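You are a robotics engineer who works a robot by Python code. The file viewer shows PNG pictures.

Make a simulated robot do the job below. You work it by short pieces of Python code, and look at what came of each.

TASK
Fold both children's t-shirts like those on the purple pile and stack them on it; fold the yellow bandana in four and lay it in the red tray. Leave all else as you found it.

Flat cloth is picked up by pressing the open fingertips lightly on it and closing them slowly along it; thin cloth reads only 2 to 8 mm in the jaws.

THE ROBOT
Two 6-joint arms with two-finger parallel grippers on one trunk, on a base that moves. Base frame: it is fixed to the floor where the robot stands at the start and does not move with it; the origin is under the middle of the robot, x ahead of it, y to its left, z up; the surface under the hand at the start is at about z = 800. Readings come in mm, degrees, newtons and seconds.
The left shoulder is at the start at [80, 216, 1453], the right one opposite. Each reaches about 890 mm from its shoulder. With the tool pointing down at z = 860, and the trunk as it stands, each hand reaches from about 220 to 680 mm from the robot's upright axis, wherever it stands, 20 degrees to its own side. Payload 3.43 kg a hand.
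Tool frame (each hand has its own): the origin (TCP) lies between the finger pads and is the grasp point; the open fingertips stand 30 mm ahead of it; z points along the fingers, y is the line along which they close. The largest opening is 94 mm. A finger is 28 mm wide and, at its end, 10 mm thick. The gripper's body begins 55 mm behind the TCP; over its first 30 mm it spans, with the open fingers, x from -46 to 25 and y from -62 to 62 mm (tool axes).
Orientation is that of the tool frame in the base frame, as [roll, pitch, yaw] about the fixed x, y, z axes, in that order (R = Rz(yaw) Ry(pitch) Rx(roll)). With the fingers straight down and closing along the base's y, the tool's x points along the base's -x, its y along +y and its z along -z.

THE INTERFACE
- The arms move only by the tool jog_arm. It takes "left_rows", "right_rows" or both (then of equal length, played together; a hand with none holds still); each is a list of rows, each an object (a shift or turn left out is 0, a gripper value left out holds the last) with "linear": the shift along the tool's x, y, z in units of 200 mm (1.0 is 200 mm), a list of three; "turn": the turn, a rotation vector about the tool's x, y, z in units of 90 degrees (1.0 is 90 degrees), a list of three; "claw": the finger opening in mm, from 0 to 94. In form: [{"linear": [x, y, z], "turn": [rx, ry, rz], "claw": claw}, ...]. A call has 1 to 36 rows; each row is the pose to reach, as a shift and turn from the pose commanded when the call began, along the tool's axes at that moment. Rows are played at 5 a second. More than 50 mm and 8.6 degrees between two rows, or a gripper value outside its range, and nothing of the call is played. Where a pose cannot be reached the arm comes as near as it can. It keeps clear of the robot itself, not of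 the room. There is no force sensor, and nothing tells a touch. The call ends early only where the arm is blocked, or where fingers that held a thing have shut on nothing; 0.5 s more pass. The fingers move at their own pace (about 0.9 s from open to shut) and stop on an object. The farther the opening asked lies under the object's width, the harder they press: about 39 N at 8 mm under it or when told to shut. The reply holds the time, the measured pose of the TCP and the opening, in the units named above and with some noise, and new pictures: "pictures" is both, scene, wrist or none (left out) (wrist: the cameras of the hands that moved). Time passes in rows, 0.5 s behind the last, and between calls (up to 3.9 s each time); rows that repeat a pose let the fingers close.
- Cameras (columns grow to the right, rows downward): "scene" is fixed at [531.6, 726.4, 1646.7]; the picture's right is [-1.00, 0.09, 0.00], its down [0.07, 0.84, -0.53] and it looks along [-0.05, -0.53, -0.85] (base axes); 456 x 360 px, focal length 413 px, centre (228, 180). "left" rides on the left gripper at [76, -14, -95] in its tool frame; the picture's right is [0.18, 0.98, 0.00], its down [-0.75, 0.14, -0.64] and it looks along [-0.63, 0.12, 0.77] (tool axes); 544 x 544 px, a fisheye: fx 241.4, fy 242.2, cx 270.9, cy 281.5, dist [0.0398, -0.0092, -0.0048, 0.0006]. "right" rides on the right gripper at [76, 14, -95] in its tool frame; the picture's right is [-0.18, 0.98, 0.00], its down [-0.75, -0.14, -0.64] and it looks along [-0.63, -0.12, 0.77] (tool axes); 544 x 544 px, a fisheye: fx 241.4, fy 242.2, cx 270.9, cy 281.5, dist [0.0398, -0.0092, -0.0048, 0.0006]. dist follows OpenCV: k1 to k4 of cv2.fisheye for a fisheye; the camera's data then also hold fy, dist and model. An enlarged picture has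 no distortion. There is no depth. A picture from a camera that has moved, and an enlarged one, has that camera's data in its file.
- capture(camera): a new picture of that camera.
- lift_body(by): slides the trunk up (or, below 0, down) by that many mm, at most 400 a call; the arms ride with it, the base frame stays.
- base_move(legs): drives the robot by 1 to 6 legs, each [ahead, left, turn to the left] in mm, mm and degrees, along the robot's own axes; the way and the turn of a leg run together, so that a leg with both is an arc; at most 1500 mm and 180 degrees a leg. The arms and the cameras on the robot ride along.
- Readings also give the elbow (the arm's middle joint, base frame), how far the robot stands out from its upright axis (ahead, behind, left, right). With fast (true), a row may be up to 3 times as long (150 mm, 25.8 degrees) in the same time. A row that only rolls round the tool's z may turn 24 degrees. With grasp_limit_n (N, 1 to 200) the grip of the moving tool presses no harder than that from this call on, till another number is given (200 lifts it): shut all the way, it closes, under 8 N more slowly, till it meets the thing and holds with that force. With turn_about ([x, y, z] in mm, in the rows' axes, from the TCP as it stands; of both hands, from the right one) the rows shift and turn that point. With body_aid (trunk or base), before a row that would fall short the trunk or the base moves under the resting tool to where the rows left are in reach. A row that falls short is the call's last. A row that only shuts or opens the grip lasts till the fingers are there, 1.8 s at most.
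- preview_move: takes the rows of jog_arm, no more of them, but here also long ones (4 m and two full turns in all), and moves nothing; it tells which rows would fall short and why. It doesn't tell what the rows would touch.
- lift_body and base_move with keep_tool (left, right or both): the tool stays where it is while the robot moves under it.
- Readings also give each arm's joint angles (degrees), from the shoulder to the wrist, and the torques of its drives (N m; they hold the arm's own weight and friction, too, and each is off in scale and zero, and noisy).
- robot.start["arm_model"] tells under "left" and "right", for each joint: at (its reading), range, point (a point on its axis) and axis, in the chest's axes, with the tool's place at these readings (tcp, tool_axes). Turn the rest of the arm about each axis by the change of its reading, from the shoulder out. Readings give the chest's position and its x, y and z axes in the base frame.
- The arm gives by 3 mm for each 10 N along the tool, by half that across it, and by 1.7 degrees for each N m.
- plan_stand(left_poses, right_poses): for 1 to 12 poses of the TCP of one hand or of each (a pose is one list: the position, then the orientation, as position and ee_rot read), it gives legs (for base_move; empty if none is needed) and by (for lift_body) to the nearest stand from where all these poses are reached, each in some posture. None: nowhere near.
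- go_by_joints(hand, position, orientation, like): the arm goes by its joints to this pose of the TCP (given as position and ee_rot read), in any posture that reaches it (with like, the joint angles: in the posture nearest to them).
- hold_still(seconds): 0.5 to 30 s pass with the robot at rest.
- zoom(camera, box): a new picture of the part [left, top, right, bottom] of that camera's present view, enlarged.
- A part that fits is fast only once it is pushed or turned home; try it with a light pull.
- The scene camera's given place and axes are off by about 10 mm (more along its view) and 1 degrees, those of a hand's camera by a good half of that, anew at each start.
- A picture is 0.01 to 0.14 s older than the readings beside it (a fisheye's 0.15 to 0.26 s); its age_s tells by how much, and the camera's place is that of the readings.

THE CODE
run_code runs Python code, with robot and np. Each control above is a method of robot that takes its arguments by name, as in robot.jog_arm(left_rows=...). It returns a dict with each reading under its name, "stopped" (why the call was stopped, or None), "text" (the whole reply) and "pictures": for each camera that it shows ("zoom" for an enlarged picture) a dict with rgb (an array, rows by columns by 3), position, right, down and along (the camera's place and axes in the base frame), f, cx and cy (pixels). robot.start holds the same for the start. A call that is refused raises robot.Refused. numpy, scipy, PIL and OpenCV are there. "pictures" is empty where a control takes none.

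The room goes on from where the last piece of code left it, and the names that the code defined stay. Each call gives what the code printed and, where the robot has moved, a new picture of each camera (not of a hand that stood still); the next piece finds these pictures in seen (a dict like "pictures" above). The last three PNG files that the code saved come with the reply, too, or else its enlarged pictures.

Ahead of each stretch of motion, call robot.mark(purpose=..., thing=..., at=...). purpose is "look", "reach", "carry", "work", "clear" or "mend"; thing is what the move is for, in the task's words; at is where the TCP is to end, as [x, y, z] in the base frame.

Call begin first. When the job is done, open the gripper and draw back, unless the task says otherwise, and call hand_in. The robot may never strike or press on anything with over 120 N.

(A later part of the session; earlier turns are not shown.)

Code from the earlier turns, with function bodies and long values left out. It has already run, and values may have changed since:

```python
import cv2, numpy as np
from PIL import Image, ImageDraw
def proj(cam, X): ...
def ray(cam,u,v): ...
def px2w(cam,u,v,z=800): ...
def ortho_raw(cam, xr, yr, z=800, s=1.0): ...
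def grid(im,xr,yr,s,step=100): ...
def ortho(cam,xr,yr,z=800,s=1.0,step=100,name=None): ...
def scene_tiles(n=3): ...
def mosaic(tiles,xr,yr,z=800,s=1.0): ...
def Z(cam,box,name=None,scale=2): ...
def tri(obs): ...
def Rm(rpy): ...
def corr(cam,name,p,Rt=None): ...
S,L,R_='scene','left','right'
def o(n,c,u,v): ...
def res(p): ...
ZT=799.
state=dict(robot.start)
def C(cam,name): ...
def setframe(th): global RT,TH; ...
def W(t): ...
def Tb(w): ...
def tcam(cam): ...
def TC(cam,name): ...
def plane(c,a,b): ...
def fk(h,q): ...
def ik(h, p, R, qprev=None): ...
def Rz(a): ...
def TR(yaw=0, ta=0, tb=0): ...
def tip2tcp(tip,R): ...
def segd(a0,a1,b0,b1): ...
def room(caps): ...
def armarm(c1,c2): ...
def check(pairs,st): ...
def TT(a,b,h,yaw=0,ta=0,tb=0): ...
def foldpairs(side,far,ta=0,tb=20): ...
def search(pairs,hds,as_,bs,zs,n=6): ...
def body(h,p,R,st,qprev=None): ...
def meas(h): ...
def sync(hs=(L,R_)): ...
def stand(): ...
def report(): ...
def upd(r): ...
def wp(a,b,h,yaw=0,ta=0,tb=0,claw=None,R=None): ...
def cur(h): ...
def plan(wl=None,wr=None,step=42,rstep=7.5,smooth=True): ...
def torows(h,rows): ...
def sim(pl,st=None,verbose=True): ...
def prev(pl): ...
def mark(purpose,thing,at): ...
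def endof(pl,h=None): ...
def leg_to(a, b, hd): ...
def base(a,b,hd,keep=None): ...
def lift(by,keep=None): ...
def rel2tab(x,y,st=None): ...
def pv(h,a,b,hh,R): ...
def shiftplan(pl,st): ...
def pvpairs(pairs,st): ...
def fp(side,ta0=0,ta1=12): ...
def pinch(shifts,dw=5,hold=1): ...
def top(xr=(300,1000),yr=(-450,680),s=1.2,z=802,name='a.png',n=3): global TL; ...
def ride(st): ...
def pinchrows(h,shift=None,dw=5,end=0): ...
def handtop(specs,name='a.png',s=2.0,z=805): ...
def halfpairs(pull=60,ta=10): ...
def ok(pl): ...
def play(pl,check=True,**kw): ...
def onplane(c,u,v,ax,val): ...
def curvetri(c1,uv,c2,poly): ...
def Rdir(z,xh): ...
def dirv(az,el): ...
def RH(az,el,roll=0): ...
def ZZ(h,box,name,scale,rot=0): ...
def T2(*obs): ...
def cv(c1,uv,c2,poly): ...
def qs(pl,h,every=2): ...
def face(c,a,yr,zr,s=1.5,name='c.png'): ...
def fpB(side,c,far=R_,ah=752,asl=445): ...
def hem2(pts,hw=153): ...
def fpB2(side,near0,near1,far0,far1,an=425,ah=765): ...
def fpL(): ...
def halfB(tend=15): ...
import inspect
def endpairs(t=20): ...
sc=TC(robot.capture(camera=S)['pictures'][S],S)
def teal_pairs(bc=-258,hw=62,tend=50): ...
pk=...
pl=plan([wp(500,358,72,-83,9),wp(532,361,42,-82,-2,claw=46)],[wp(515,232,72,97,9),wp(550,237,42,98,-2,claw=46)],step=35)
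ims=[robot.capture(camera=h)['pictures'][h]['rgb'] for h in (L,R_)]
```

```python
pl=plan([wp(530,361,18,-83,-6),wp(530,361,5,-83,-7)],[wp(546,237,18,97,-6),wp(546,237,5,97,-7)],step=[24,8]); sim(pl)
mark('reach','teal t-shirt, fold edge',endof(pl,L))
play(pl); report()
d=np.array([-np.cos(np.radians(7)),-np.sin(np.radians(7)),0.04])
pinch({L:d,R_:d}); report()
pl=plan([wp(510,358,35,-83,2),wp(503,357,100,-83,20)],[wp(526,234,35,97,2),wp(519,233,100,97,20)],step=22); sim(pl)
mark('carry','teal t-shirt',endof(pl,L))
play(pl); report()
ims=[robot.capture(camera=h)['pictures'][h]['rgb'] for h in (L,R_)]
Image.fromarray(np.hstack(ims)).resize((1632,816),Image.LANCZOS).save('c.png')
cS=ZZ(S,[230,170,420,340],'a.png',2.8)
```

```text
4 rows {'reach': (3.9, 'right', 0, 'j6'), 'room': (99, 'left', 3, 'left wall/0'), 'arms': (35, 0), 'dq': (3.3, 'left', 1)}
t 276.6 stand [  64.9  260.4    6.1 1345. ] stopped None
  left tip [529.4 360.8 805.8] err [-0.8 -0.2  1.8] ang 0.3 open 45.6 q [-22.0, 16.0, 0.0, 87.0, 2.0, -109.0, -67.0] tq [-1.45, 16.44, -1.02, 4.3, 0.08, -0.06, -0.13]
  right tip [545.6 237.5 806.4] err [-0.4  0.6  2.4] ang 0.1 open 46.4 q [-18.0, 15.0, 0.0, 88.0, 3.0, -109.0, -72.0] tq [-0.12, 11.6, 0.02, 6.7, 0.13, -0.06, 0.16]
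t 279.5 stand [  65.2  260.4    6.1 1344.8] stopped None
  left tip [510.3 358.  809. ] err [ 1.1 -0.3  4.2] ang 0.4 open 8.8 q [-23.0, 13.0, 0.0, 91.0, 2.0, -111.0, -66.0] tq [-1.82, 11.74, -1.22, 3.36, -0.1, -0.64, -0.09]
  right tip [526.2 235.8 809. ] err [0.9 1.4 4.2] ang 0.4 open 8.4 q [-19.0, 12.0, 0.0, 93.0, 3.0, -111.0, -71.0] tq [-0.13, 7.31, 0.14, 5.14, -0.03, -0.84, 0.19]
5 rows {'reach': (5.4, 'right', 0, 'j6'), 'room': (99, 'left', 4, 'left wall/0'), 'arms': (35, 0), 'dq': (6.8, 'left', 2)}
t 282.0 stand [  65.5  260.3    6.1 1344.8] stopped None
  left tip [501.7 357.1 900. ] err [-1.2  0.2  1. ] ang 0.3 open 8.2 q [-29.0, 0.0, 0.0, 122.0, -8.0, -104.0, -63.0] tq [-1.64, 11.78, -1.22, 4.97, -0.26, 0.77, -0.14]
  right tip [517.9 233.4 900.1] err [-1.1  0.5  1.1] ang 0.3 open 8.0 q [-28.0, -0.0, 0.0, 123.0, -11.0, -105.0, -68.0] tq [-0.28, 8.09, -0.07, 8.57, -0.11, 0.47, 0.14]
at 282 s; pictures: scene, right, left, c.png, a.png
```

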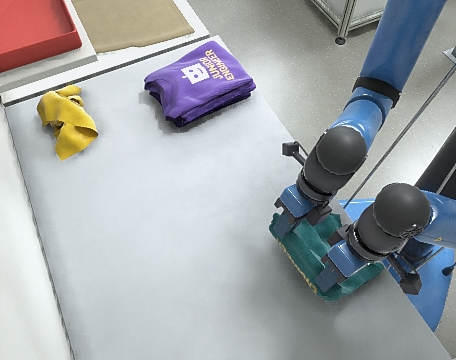

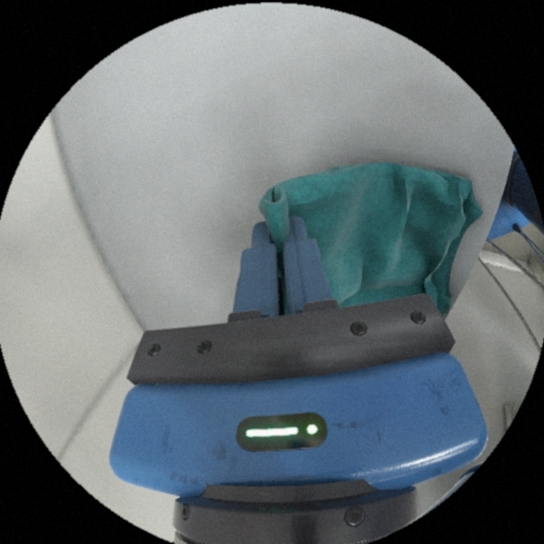

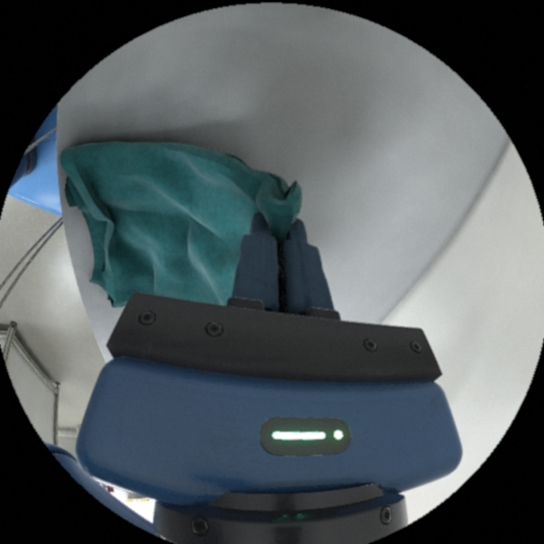

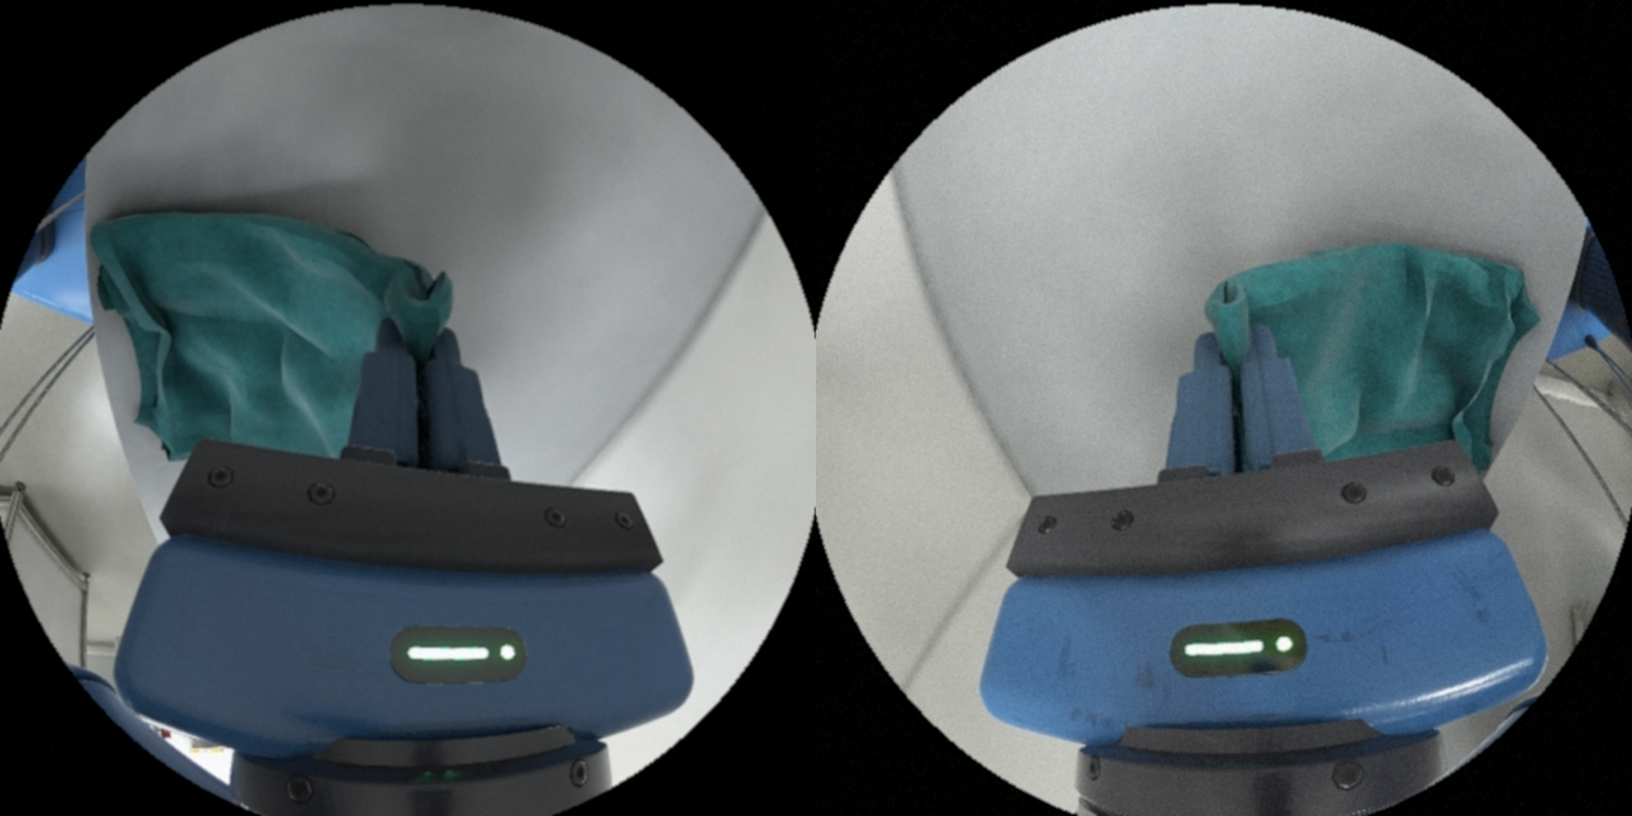

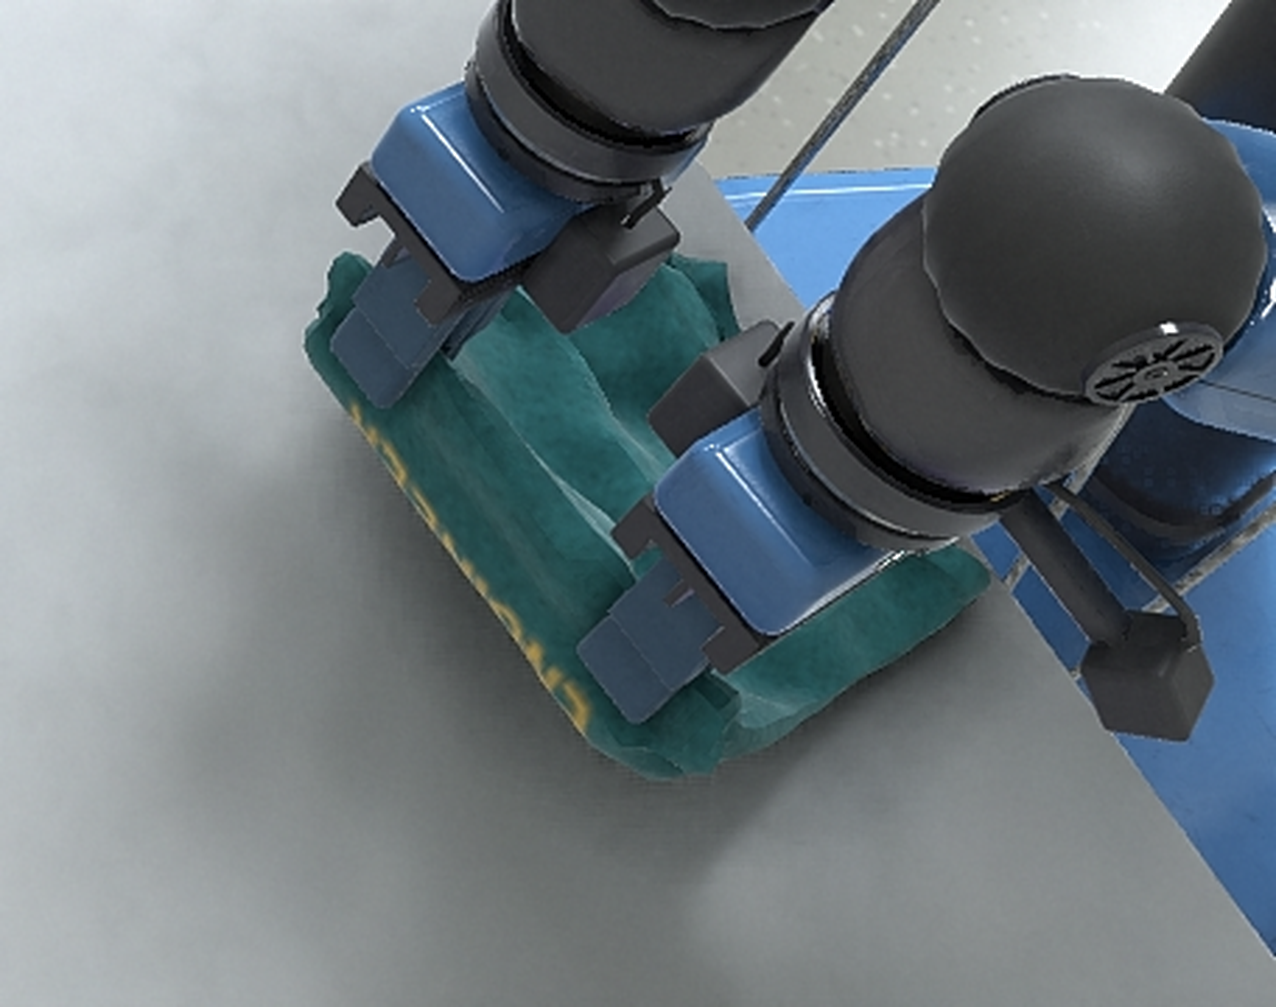

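```python
mark('carry','teal t-shirt',tip2tcp([560,-196,ZT+320],TR(-90,45)))
lift(130); report()
st=stand(); hd=st[2]; c,s=np.cos(np.radians(hd)),np.sin(np.radians(hd))
def rel(x,y,h,yaw,t):
    return wp(st[0]+c*x-s*y,st[1]+s*x+c*y,h,R=Rz(hd)@TR(yaw,t))
pl=plan([rel(500,55,295,-90,33),rel(660,62.5,322,-90,45)],[rel(500,-70,295,90,33),rel(660,-62.5,322,90,45)],step=28); sim(pl)
play(pl); report()
cS=ZZ(S,[60,130,330,360],'a.png',2.6)
ims=[robot.capture(camera=h)['pictures'][h]['rgb'] for h in (L,R_)]
Image.fromarray(np.hstack(ims)).resize((1632,816),Image.LANCZOS).save('c.png')
```

```text
t 284.1 stand [  66.3  260.2    6.1 1474.4] stopped None
  left tip [ 501.8  357.1 1028.8] err [0. 0. 0.] ang 0.0 open 8.2 q [-29.0, 0.0, 0.0, 122.0, -8.0, -104.0, -63.0] tq [-1.28, 12.33, -0.79, 5.28, -0.28, 0.49, -0.18]
  right tip [ 518.4  232.8 1028.9] err [0. 0. 0.] ang 0.0 open 8.0 q [-28.0, -0.0, 0.0, 122.0, -11.0, -105.0, -68.0] tq [-0.33, 8.78, -0.06, 9.18, -0.14, 0.28, 0.15]
10 rows {'reach': (10.1, 'right', 0, 'j6'), 'room': (99, 'left', 9, 'left wall/0'), 'arms': (35, 9), 'dq': (6.0, 'right', 9)}
t 287.3 stand [  65.8  260.3    6.1 1474.5] stopped None
  left tip [ 715.4  392.7 1123. ] err [-0.8  0.7  1.8] ang 0.6 open 8.2 q [-20.0, 19.0, 0.0, 104.0, -14.0, -80.0, -73.0] tq [-1.64, 20.09, -1.05, 5.93, -0.44, 1.28, -0.09]
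  right tip [ 728.8  267.4 1122.1] err [-0.3 -0.4  1.1] ang 0.3 open 7.8 q [-20.0, 19.0, 0.0, 104.0, -14.0, -80.0, -73.0] tq [0.1, 15.36, 0.15, 9.29, -0.2, 1.16, 0.27]
at 290 s; pictures: scene, right, left, a.png, c.png
```

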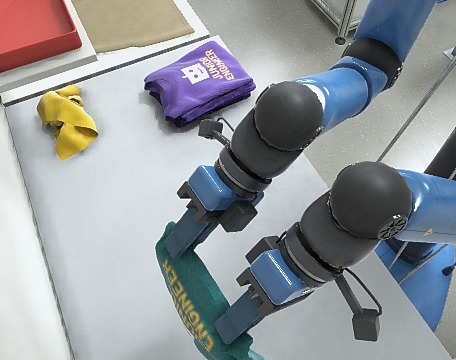

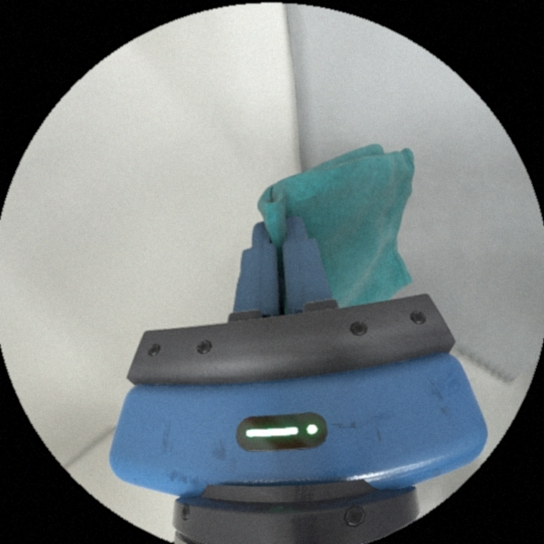

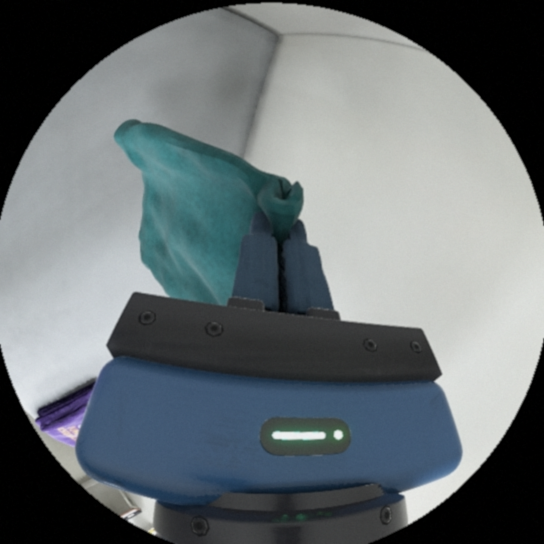

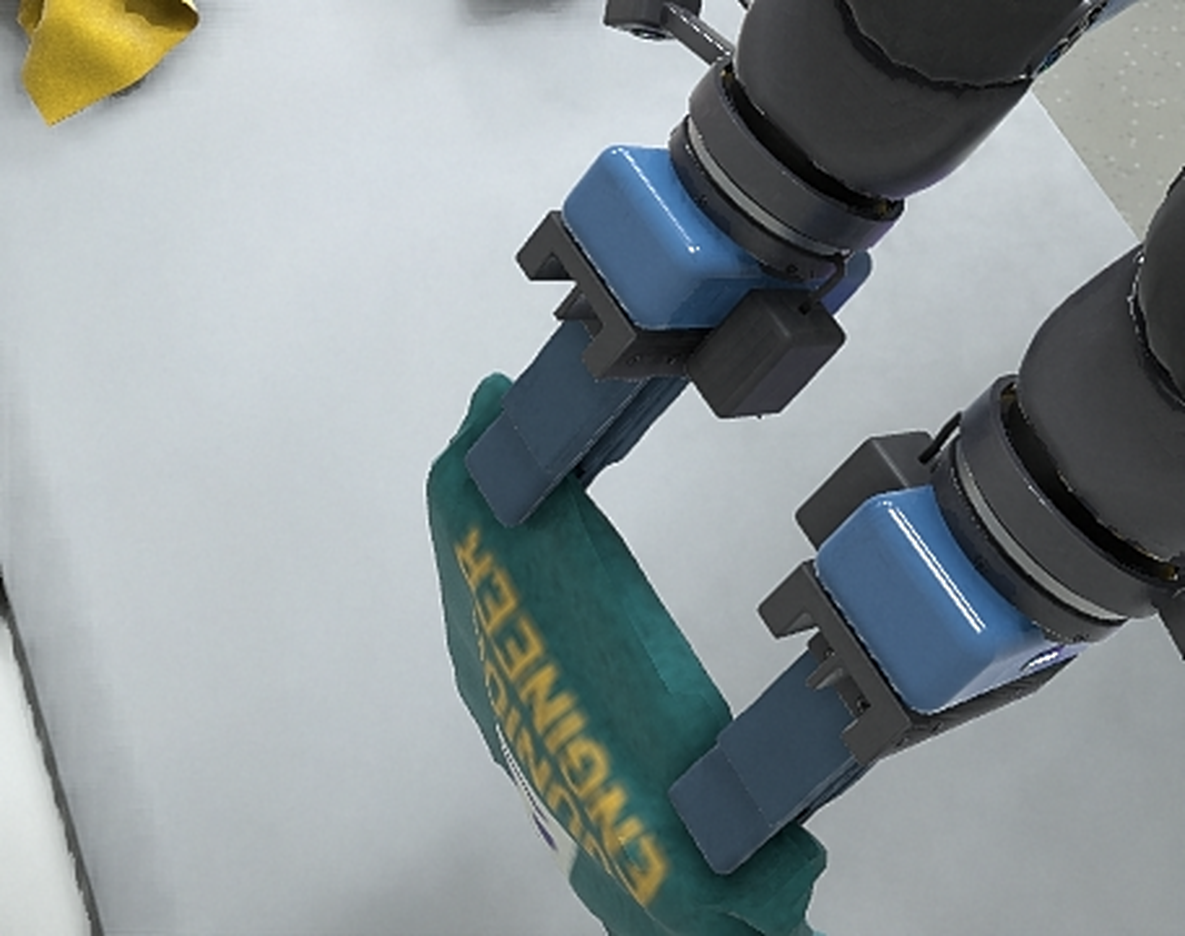

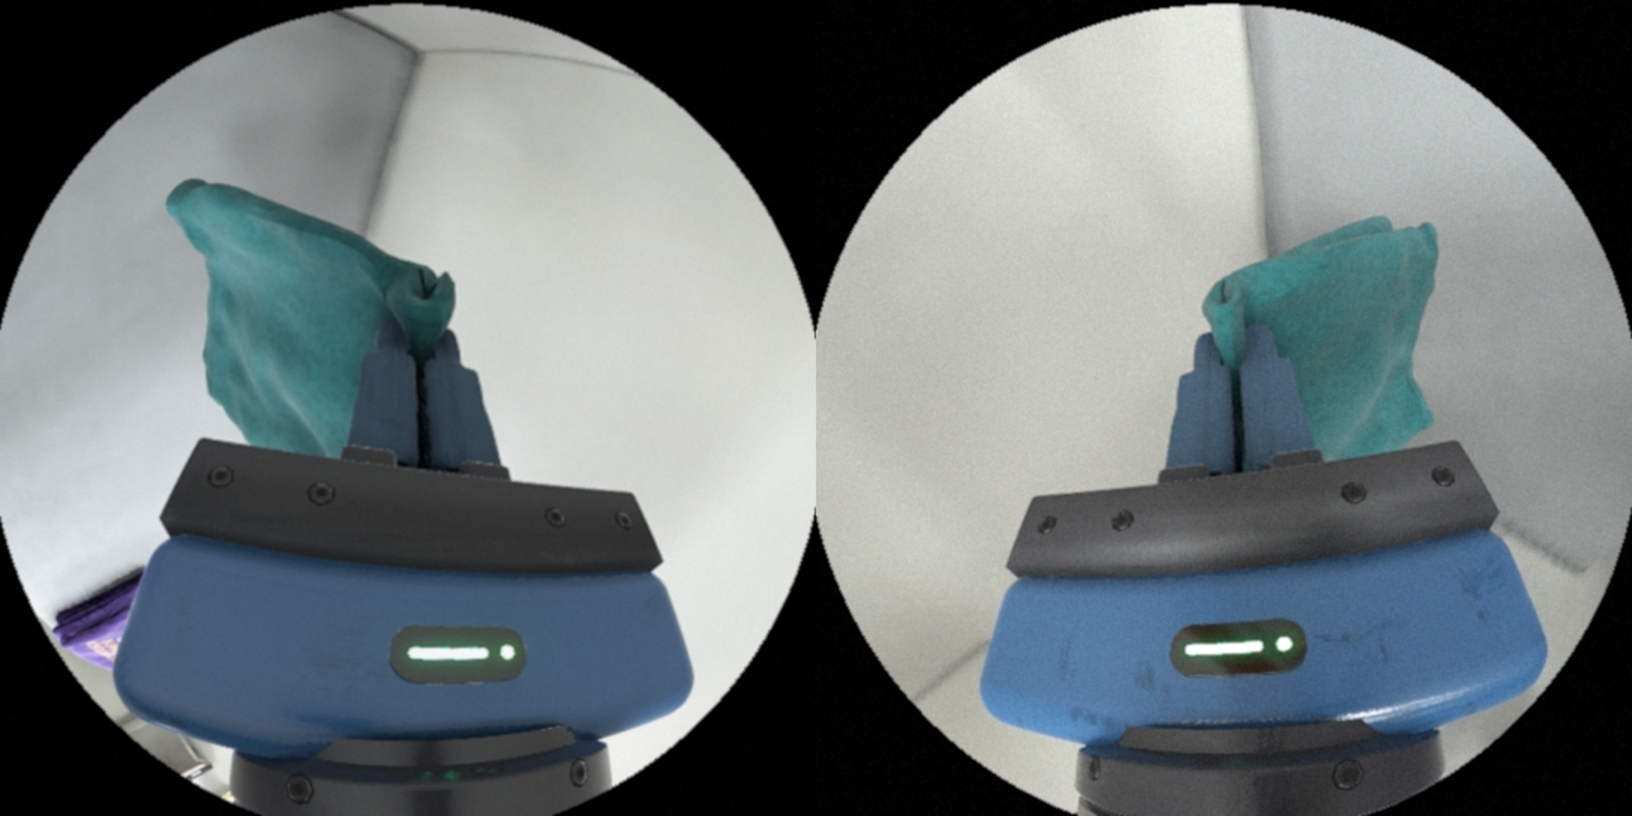

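```python
cL=ZZ(L,[90,90,330,330],'b.png',1.8)
cR=ZZ(R_,[220,100,460,340],'c.png',1.8)
```

```text
at 290 s; pictures: b.png, c.png
```

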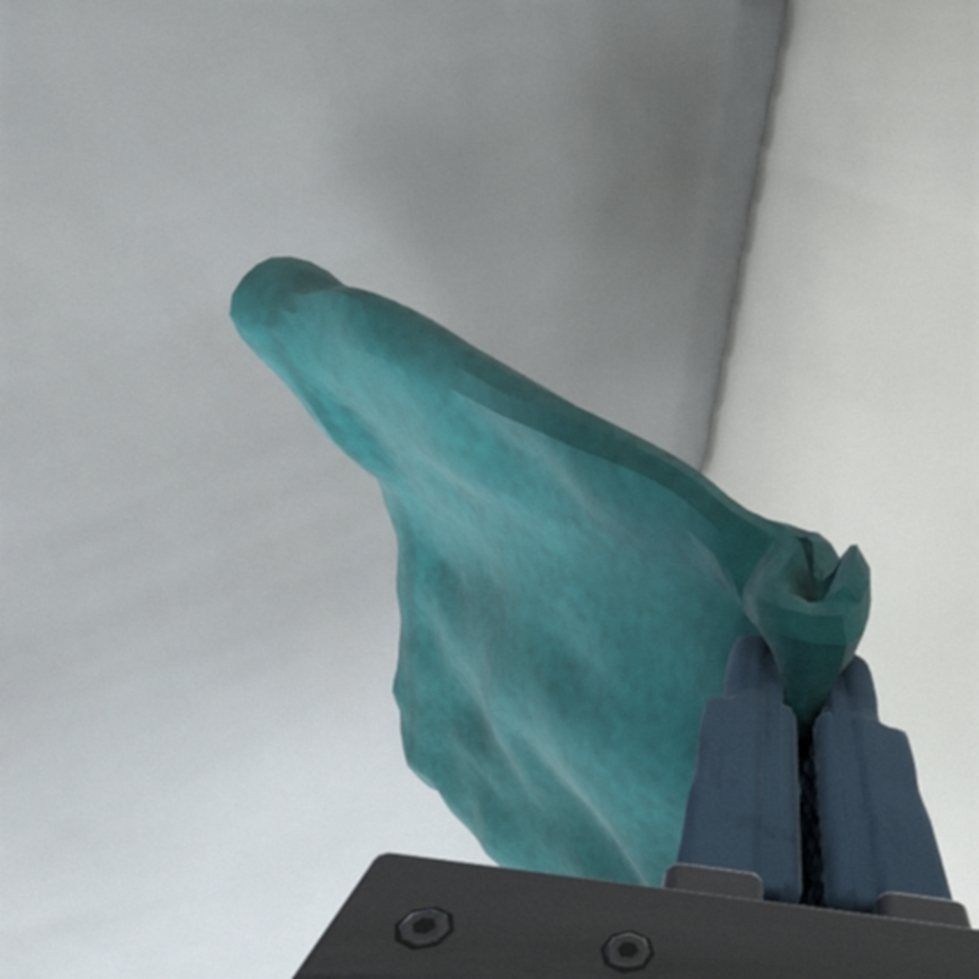

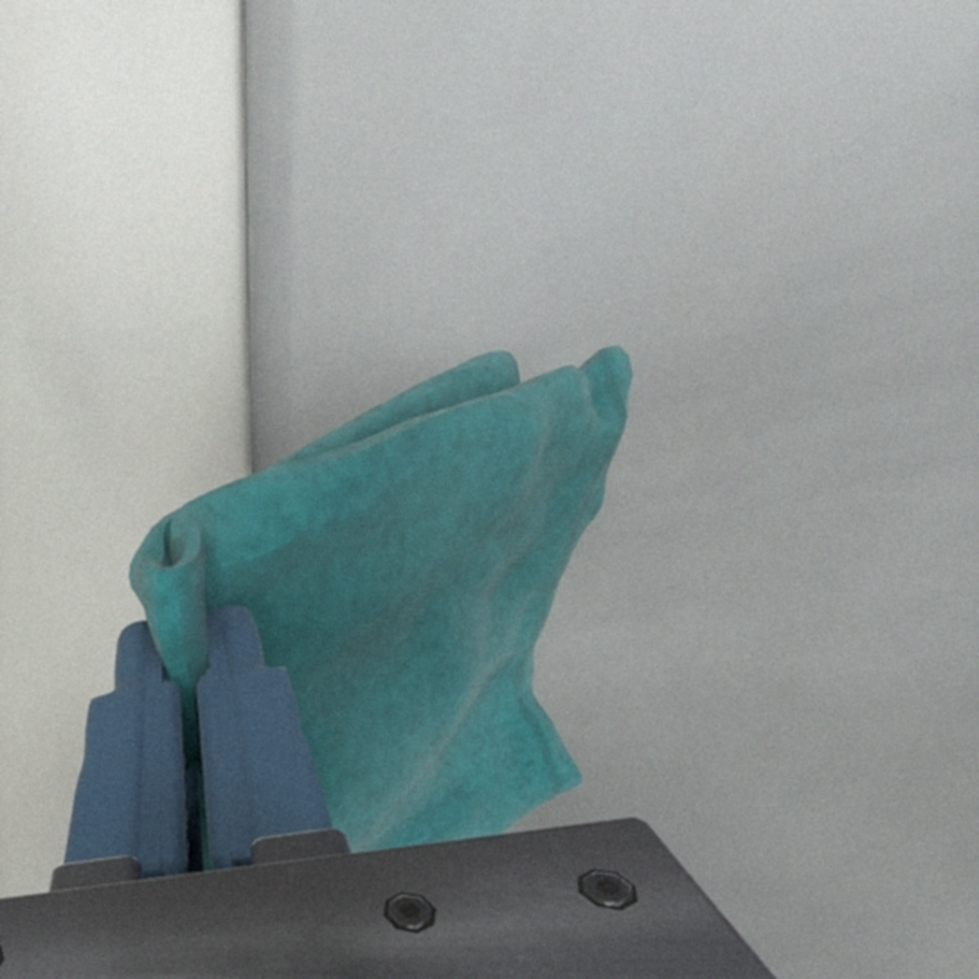

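```python
print('left hem corner',T2((cL,236,290),(cR,578,778)))
print('right hem corner',T2((cL,408,765),(cR,625,358)))
```

```text
left hem corner (array([672.6, 425.5, 915.7]), array([0.5, 0.5]))
right hem corner (array([711. , 246.3, 916.3]), array([2.8, 2.8]))
at 290 s; pictures: none, as the robot has not moved
```

```python
mark('carry','teal t-shirt',tip2tcp([550,-200,ZT+322],TR(-90,45)))
r=base(-110,-262,0); print(r['stopped']); report()
cS=ZZ(S,[100,0,300,160],'a.png',2.8)
ims=[robot.capture(camera=h)['pictures'][h]['rgb'] for h in (L,R_)]
Image.fromarray(np.hstack(ims)).resize((1632,816),Image.LANCZOS).save('c.png')
```

```text
None
t 294.7 stand [-1.1640e+02 -2.3870e+02 -1.0000e+00  1.4745e+03] stopped None
  left tip [ 543.8 -187.6 1122.6] err [0. 0. 0.] ang 0.0 open 8.2 q [-20.0, 19.0, 0.0, 104.0, -15.0, -80.0, -73.0] tq [-1.26, 20.63, -1.01, 5.23, -0.4, 1.55, -0.19]
  right tip [ 542.5 -313.4 1121.8] err [0. 0. 0.] ang 0.0 open 7.8 q [-20.0, 19.0, 0.0, 104.0, -14.0, -80.0, -73.0] tq [0.17, 15.01, -0.07, 9.58, -0.11, 1.07, 0.16]
at 296 s; pictures: scene, right, left, a.png, c.png
```

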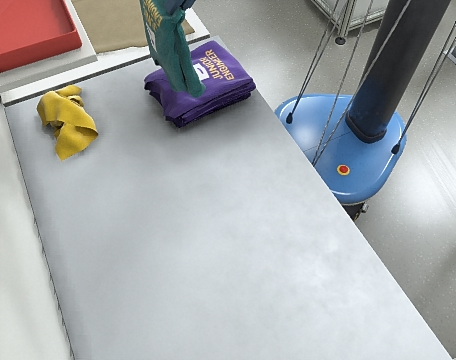

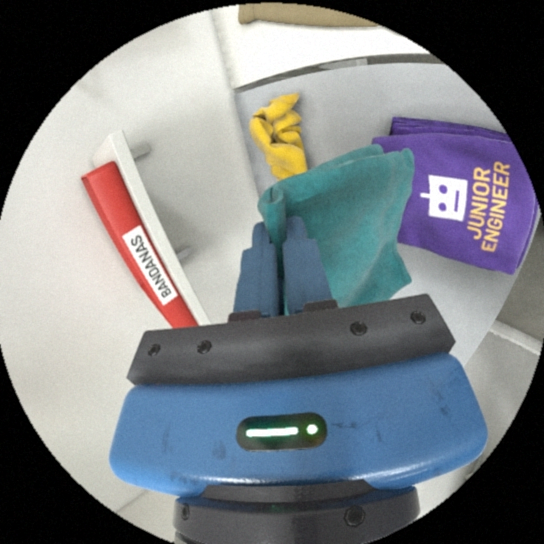

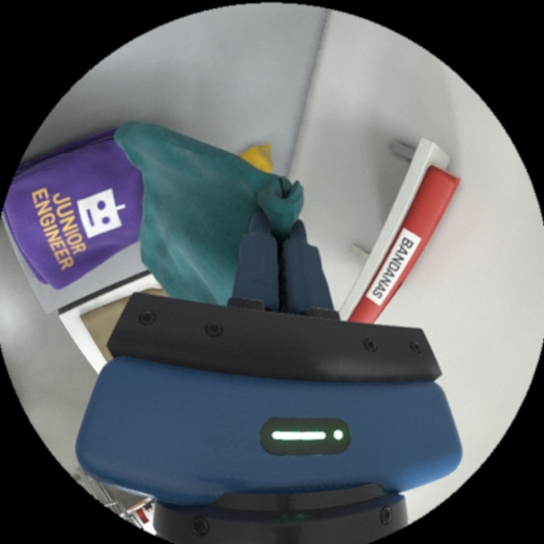

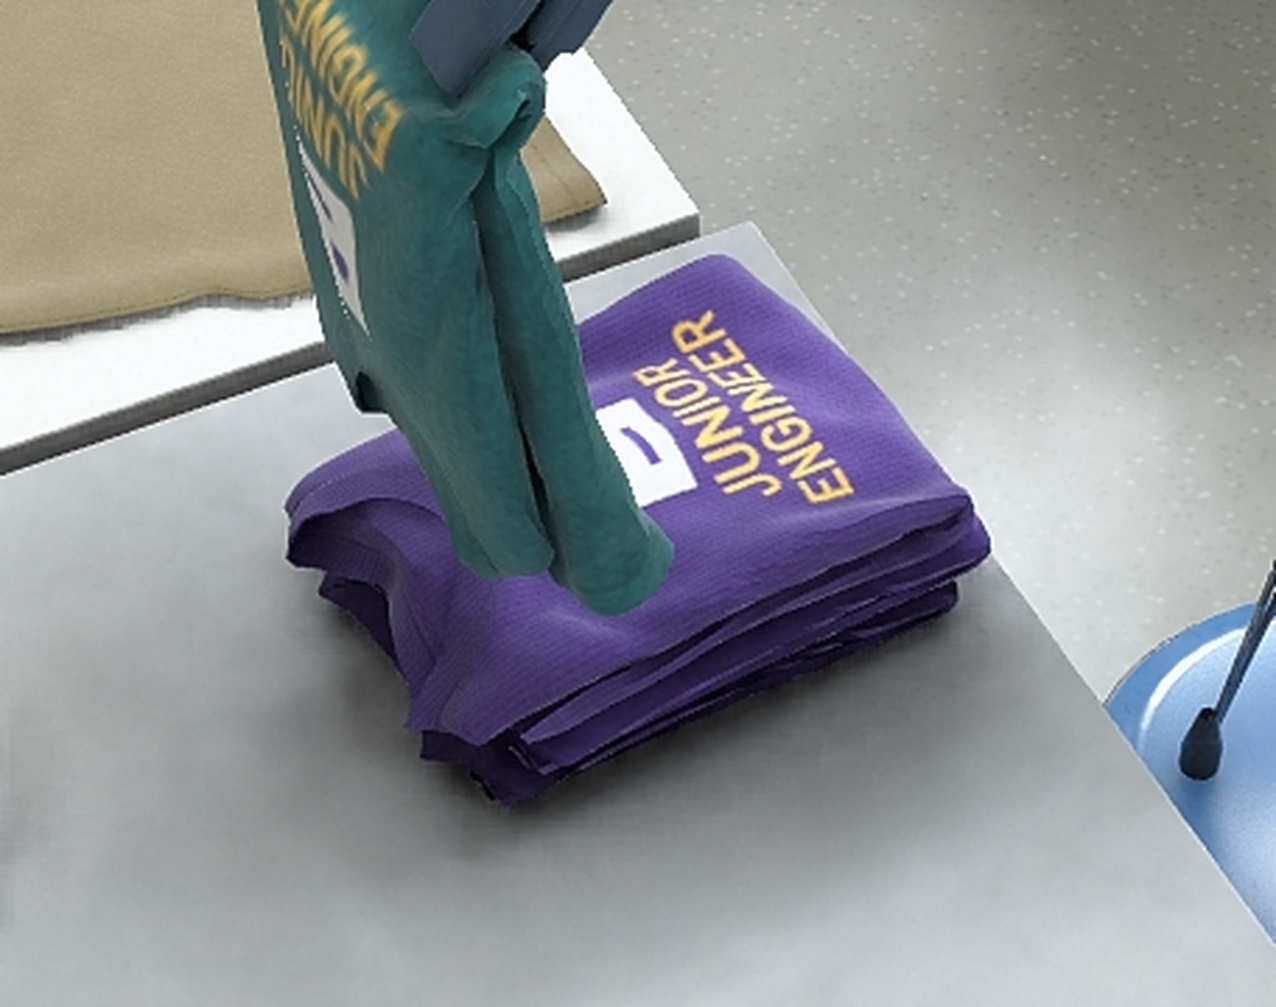

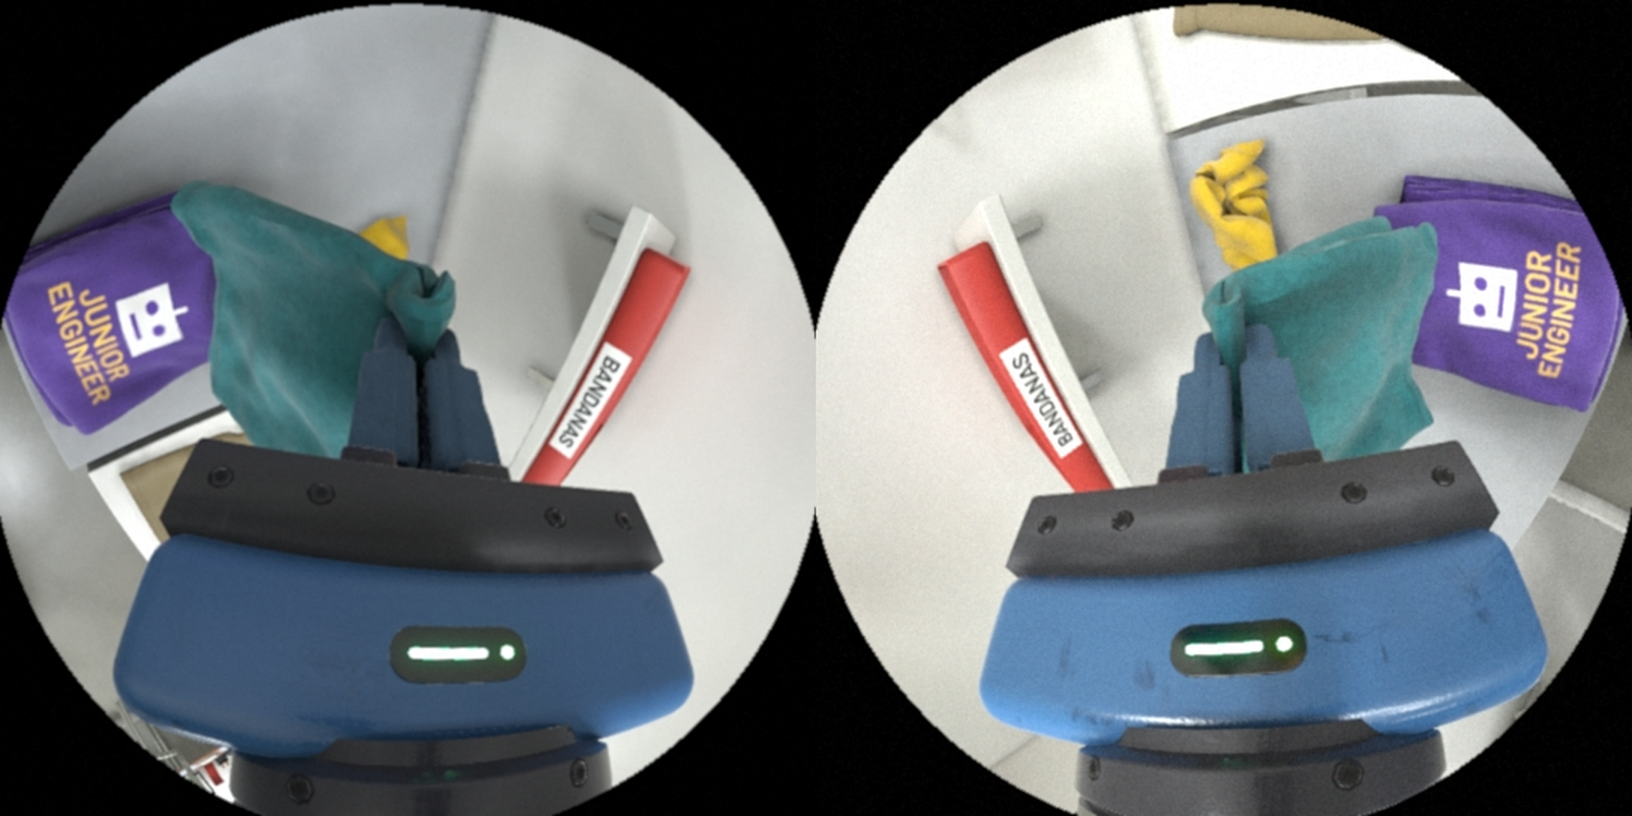

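```python
trL=ZZ(L,[320,110,490,340],'a.png',1.8)
trR=ZZ(R_,[60,110,230,340],'b.png',1.8)
trS=ZZ(S,[0,0,120,100],'c.png',2.6)
keepL=TC(robot.capture(camera=L)['pictures'][L],L); keepR=TC(robot.capture(camera=R_)['pictures'][R_],R_)
```

```text
at 296 s; pictures: a.png, b.png, c.png
```

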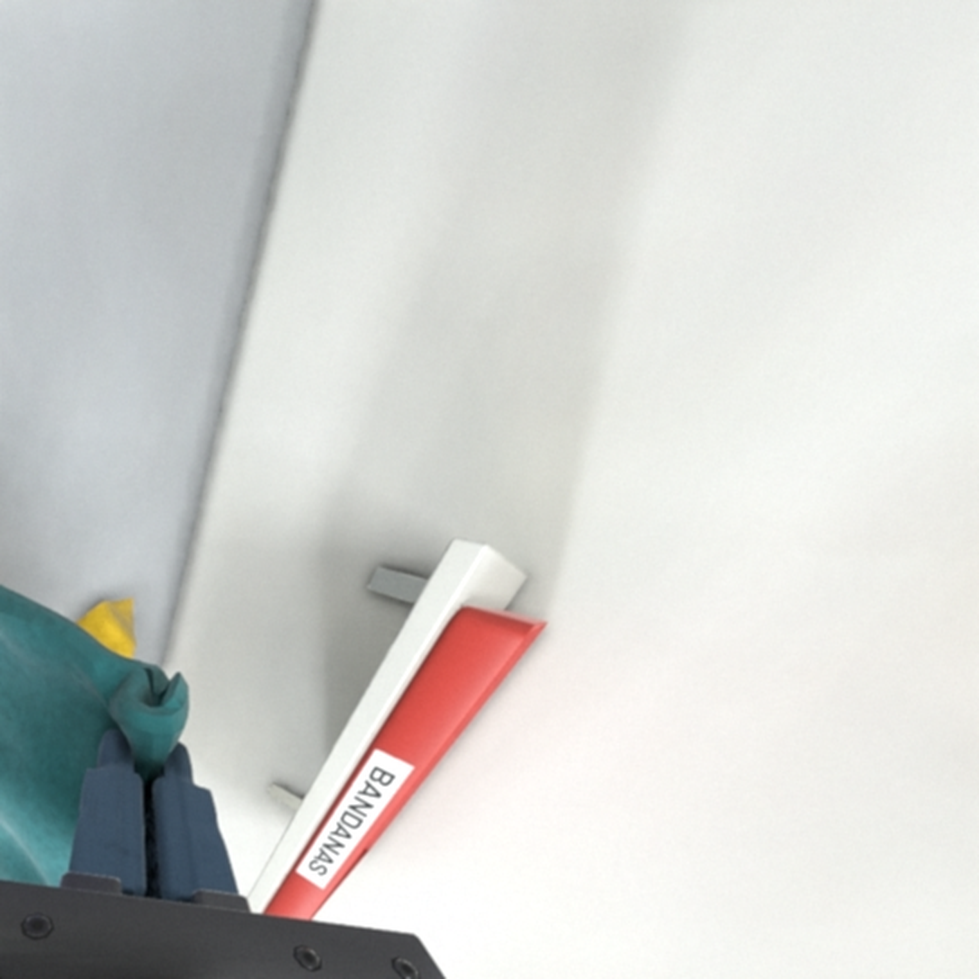

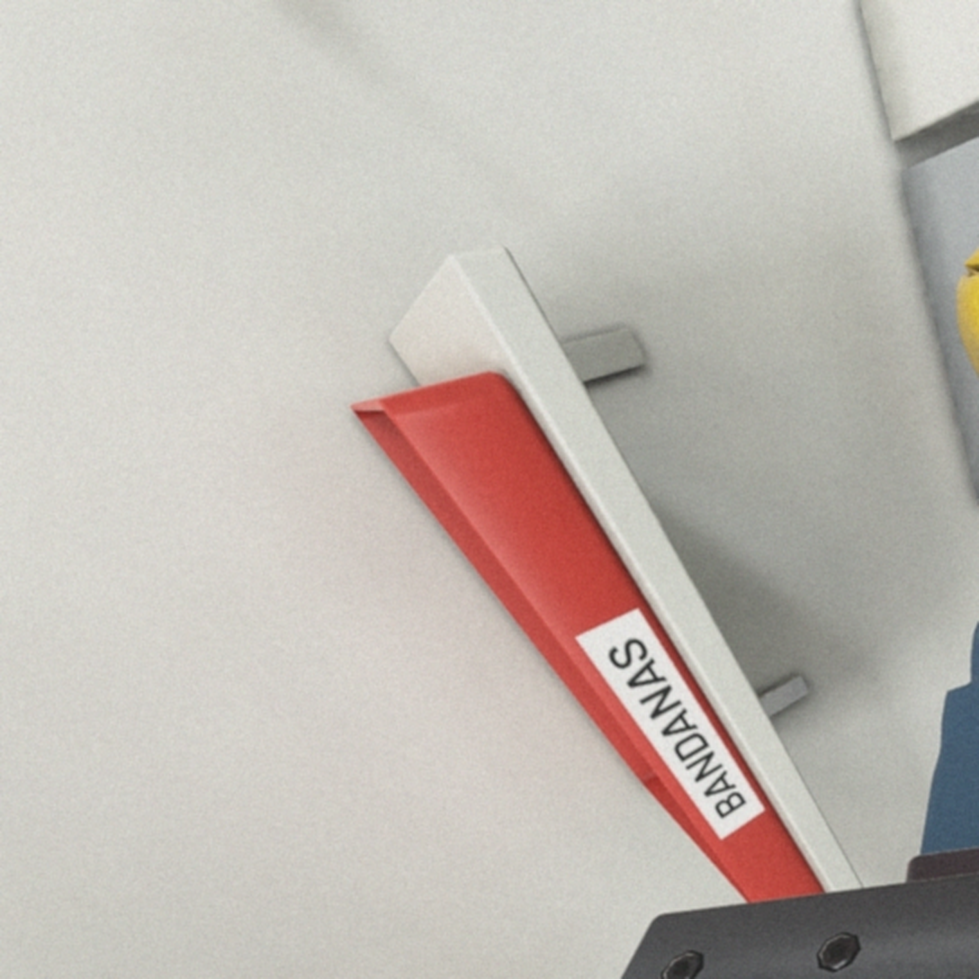

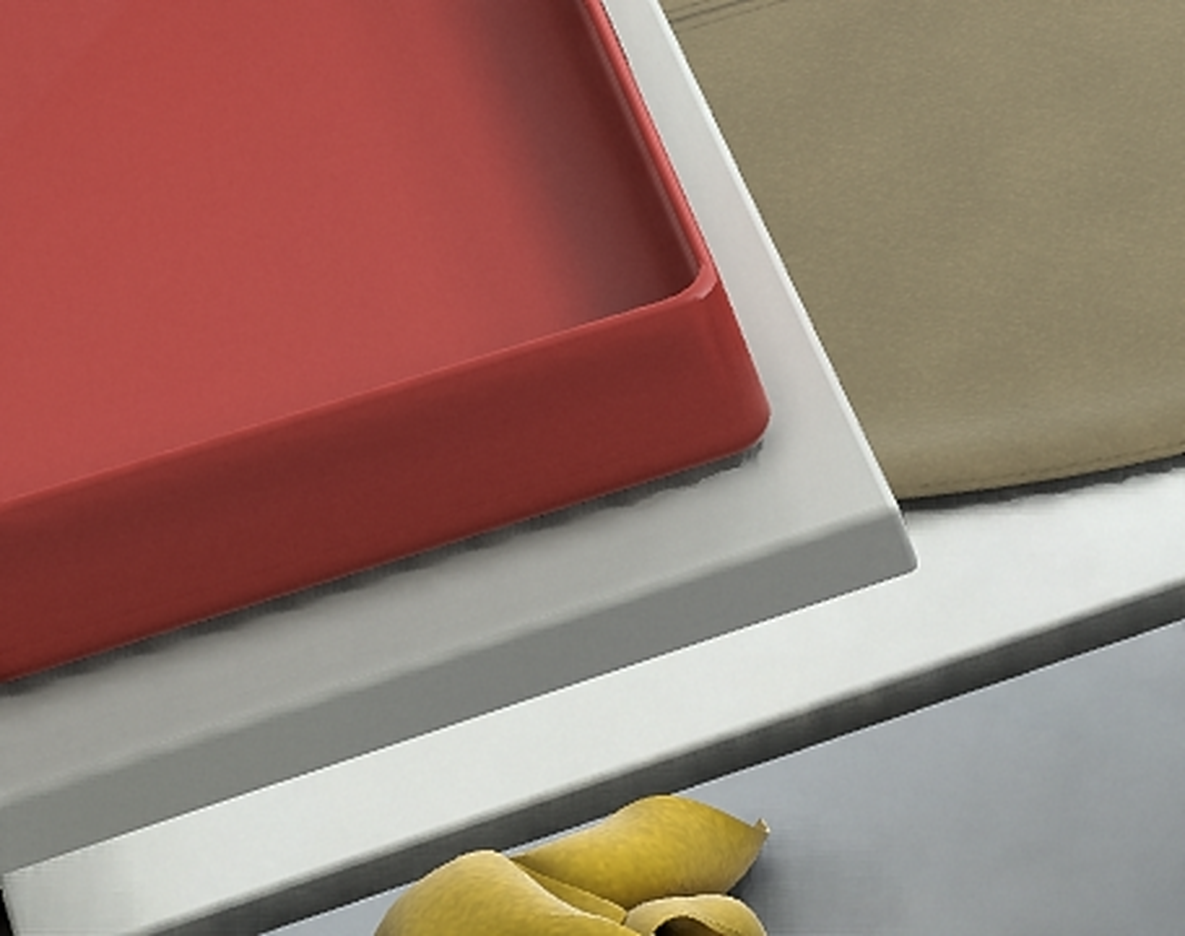

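```python
handtop([(L,(300,650),(-420,-120)),(R_,(300,650),(-420,-120))],'a.png',2.2,855)
bR=ZZ(R_,[230,80,330,190],'b.png',1.8)
bS=ZZ(S,[20,75,120,170],'c.png',2.4)
```

```text
at 296 s; pictures: a.png, b.png, c.png
```

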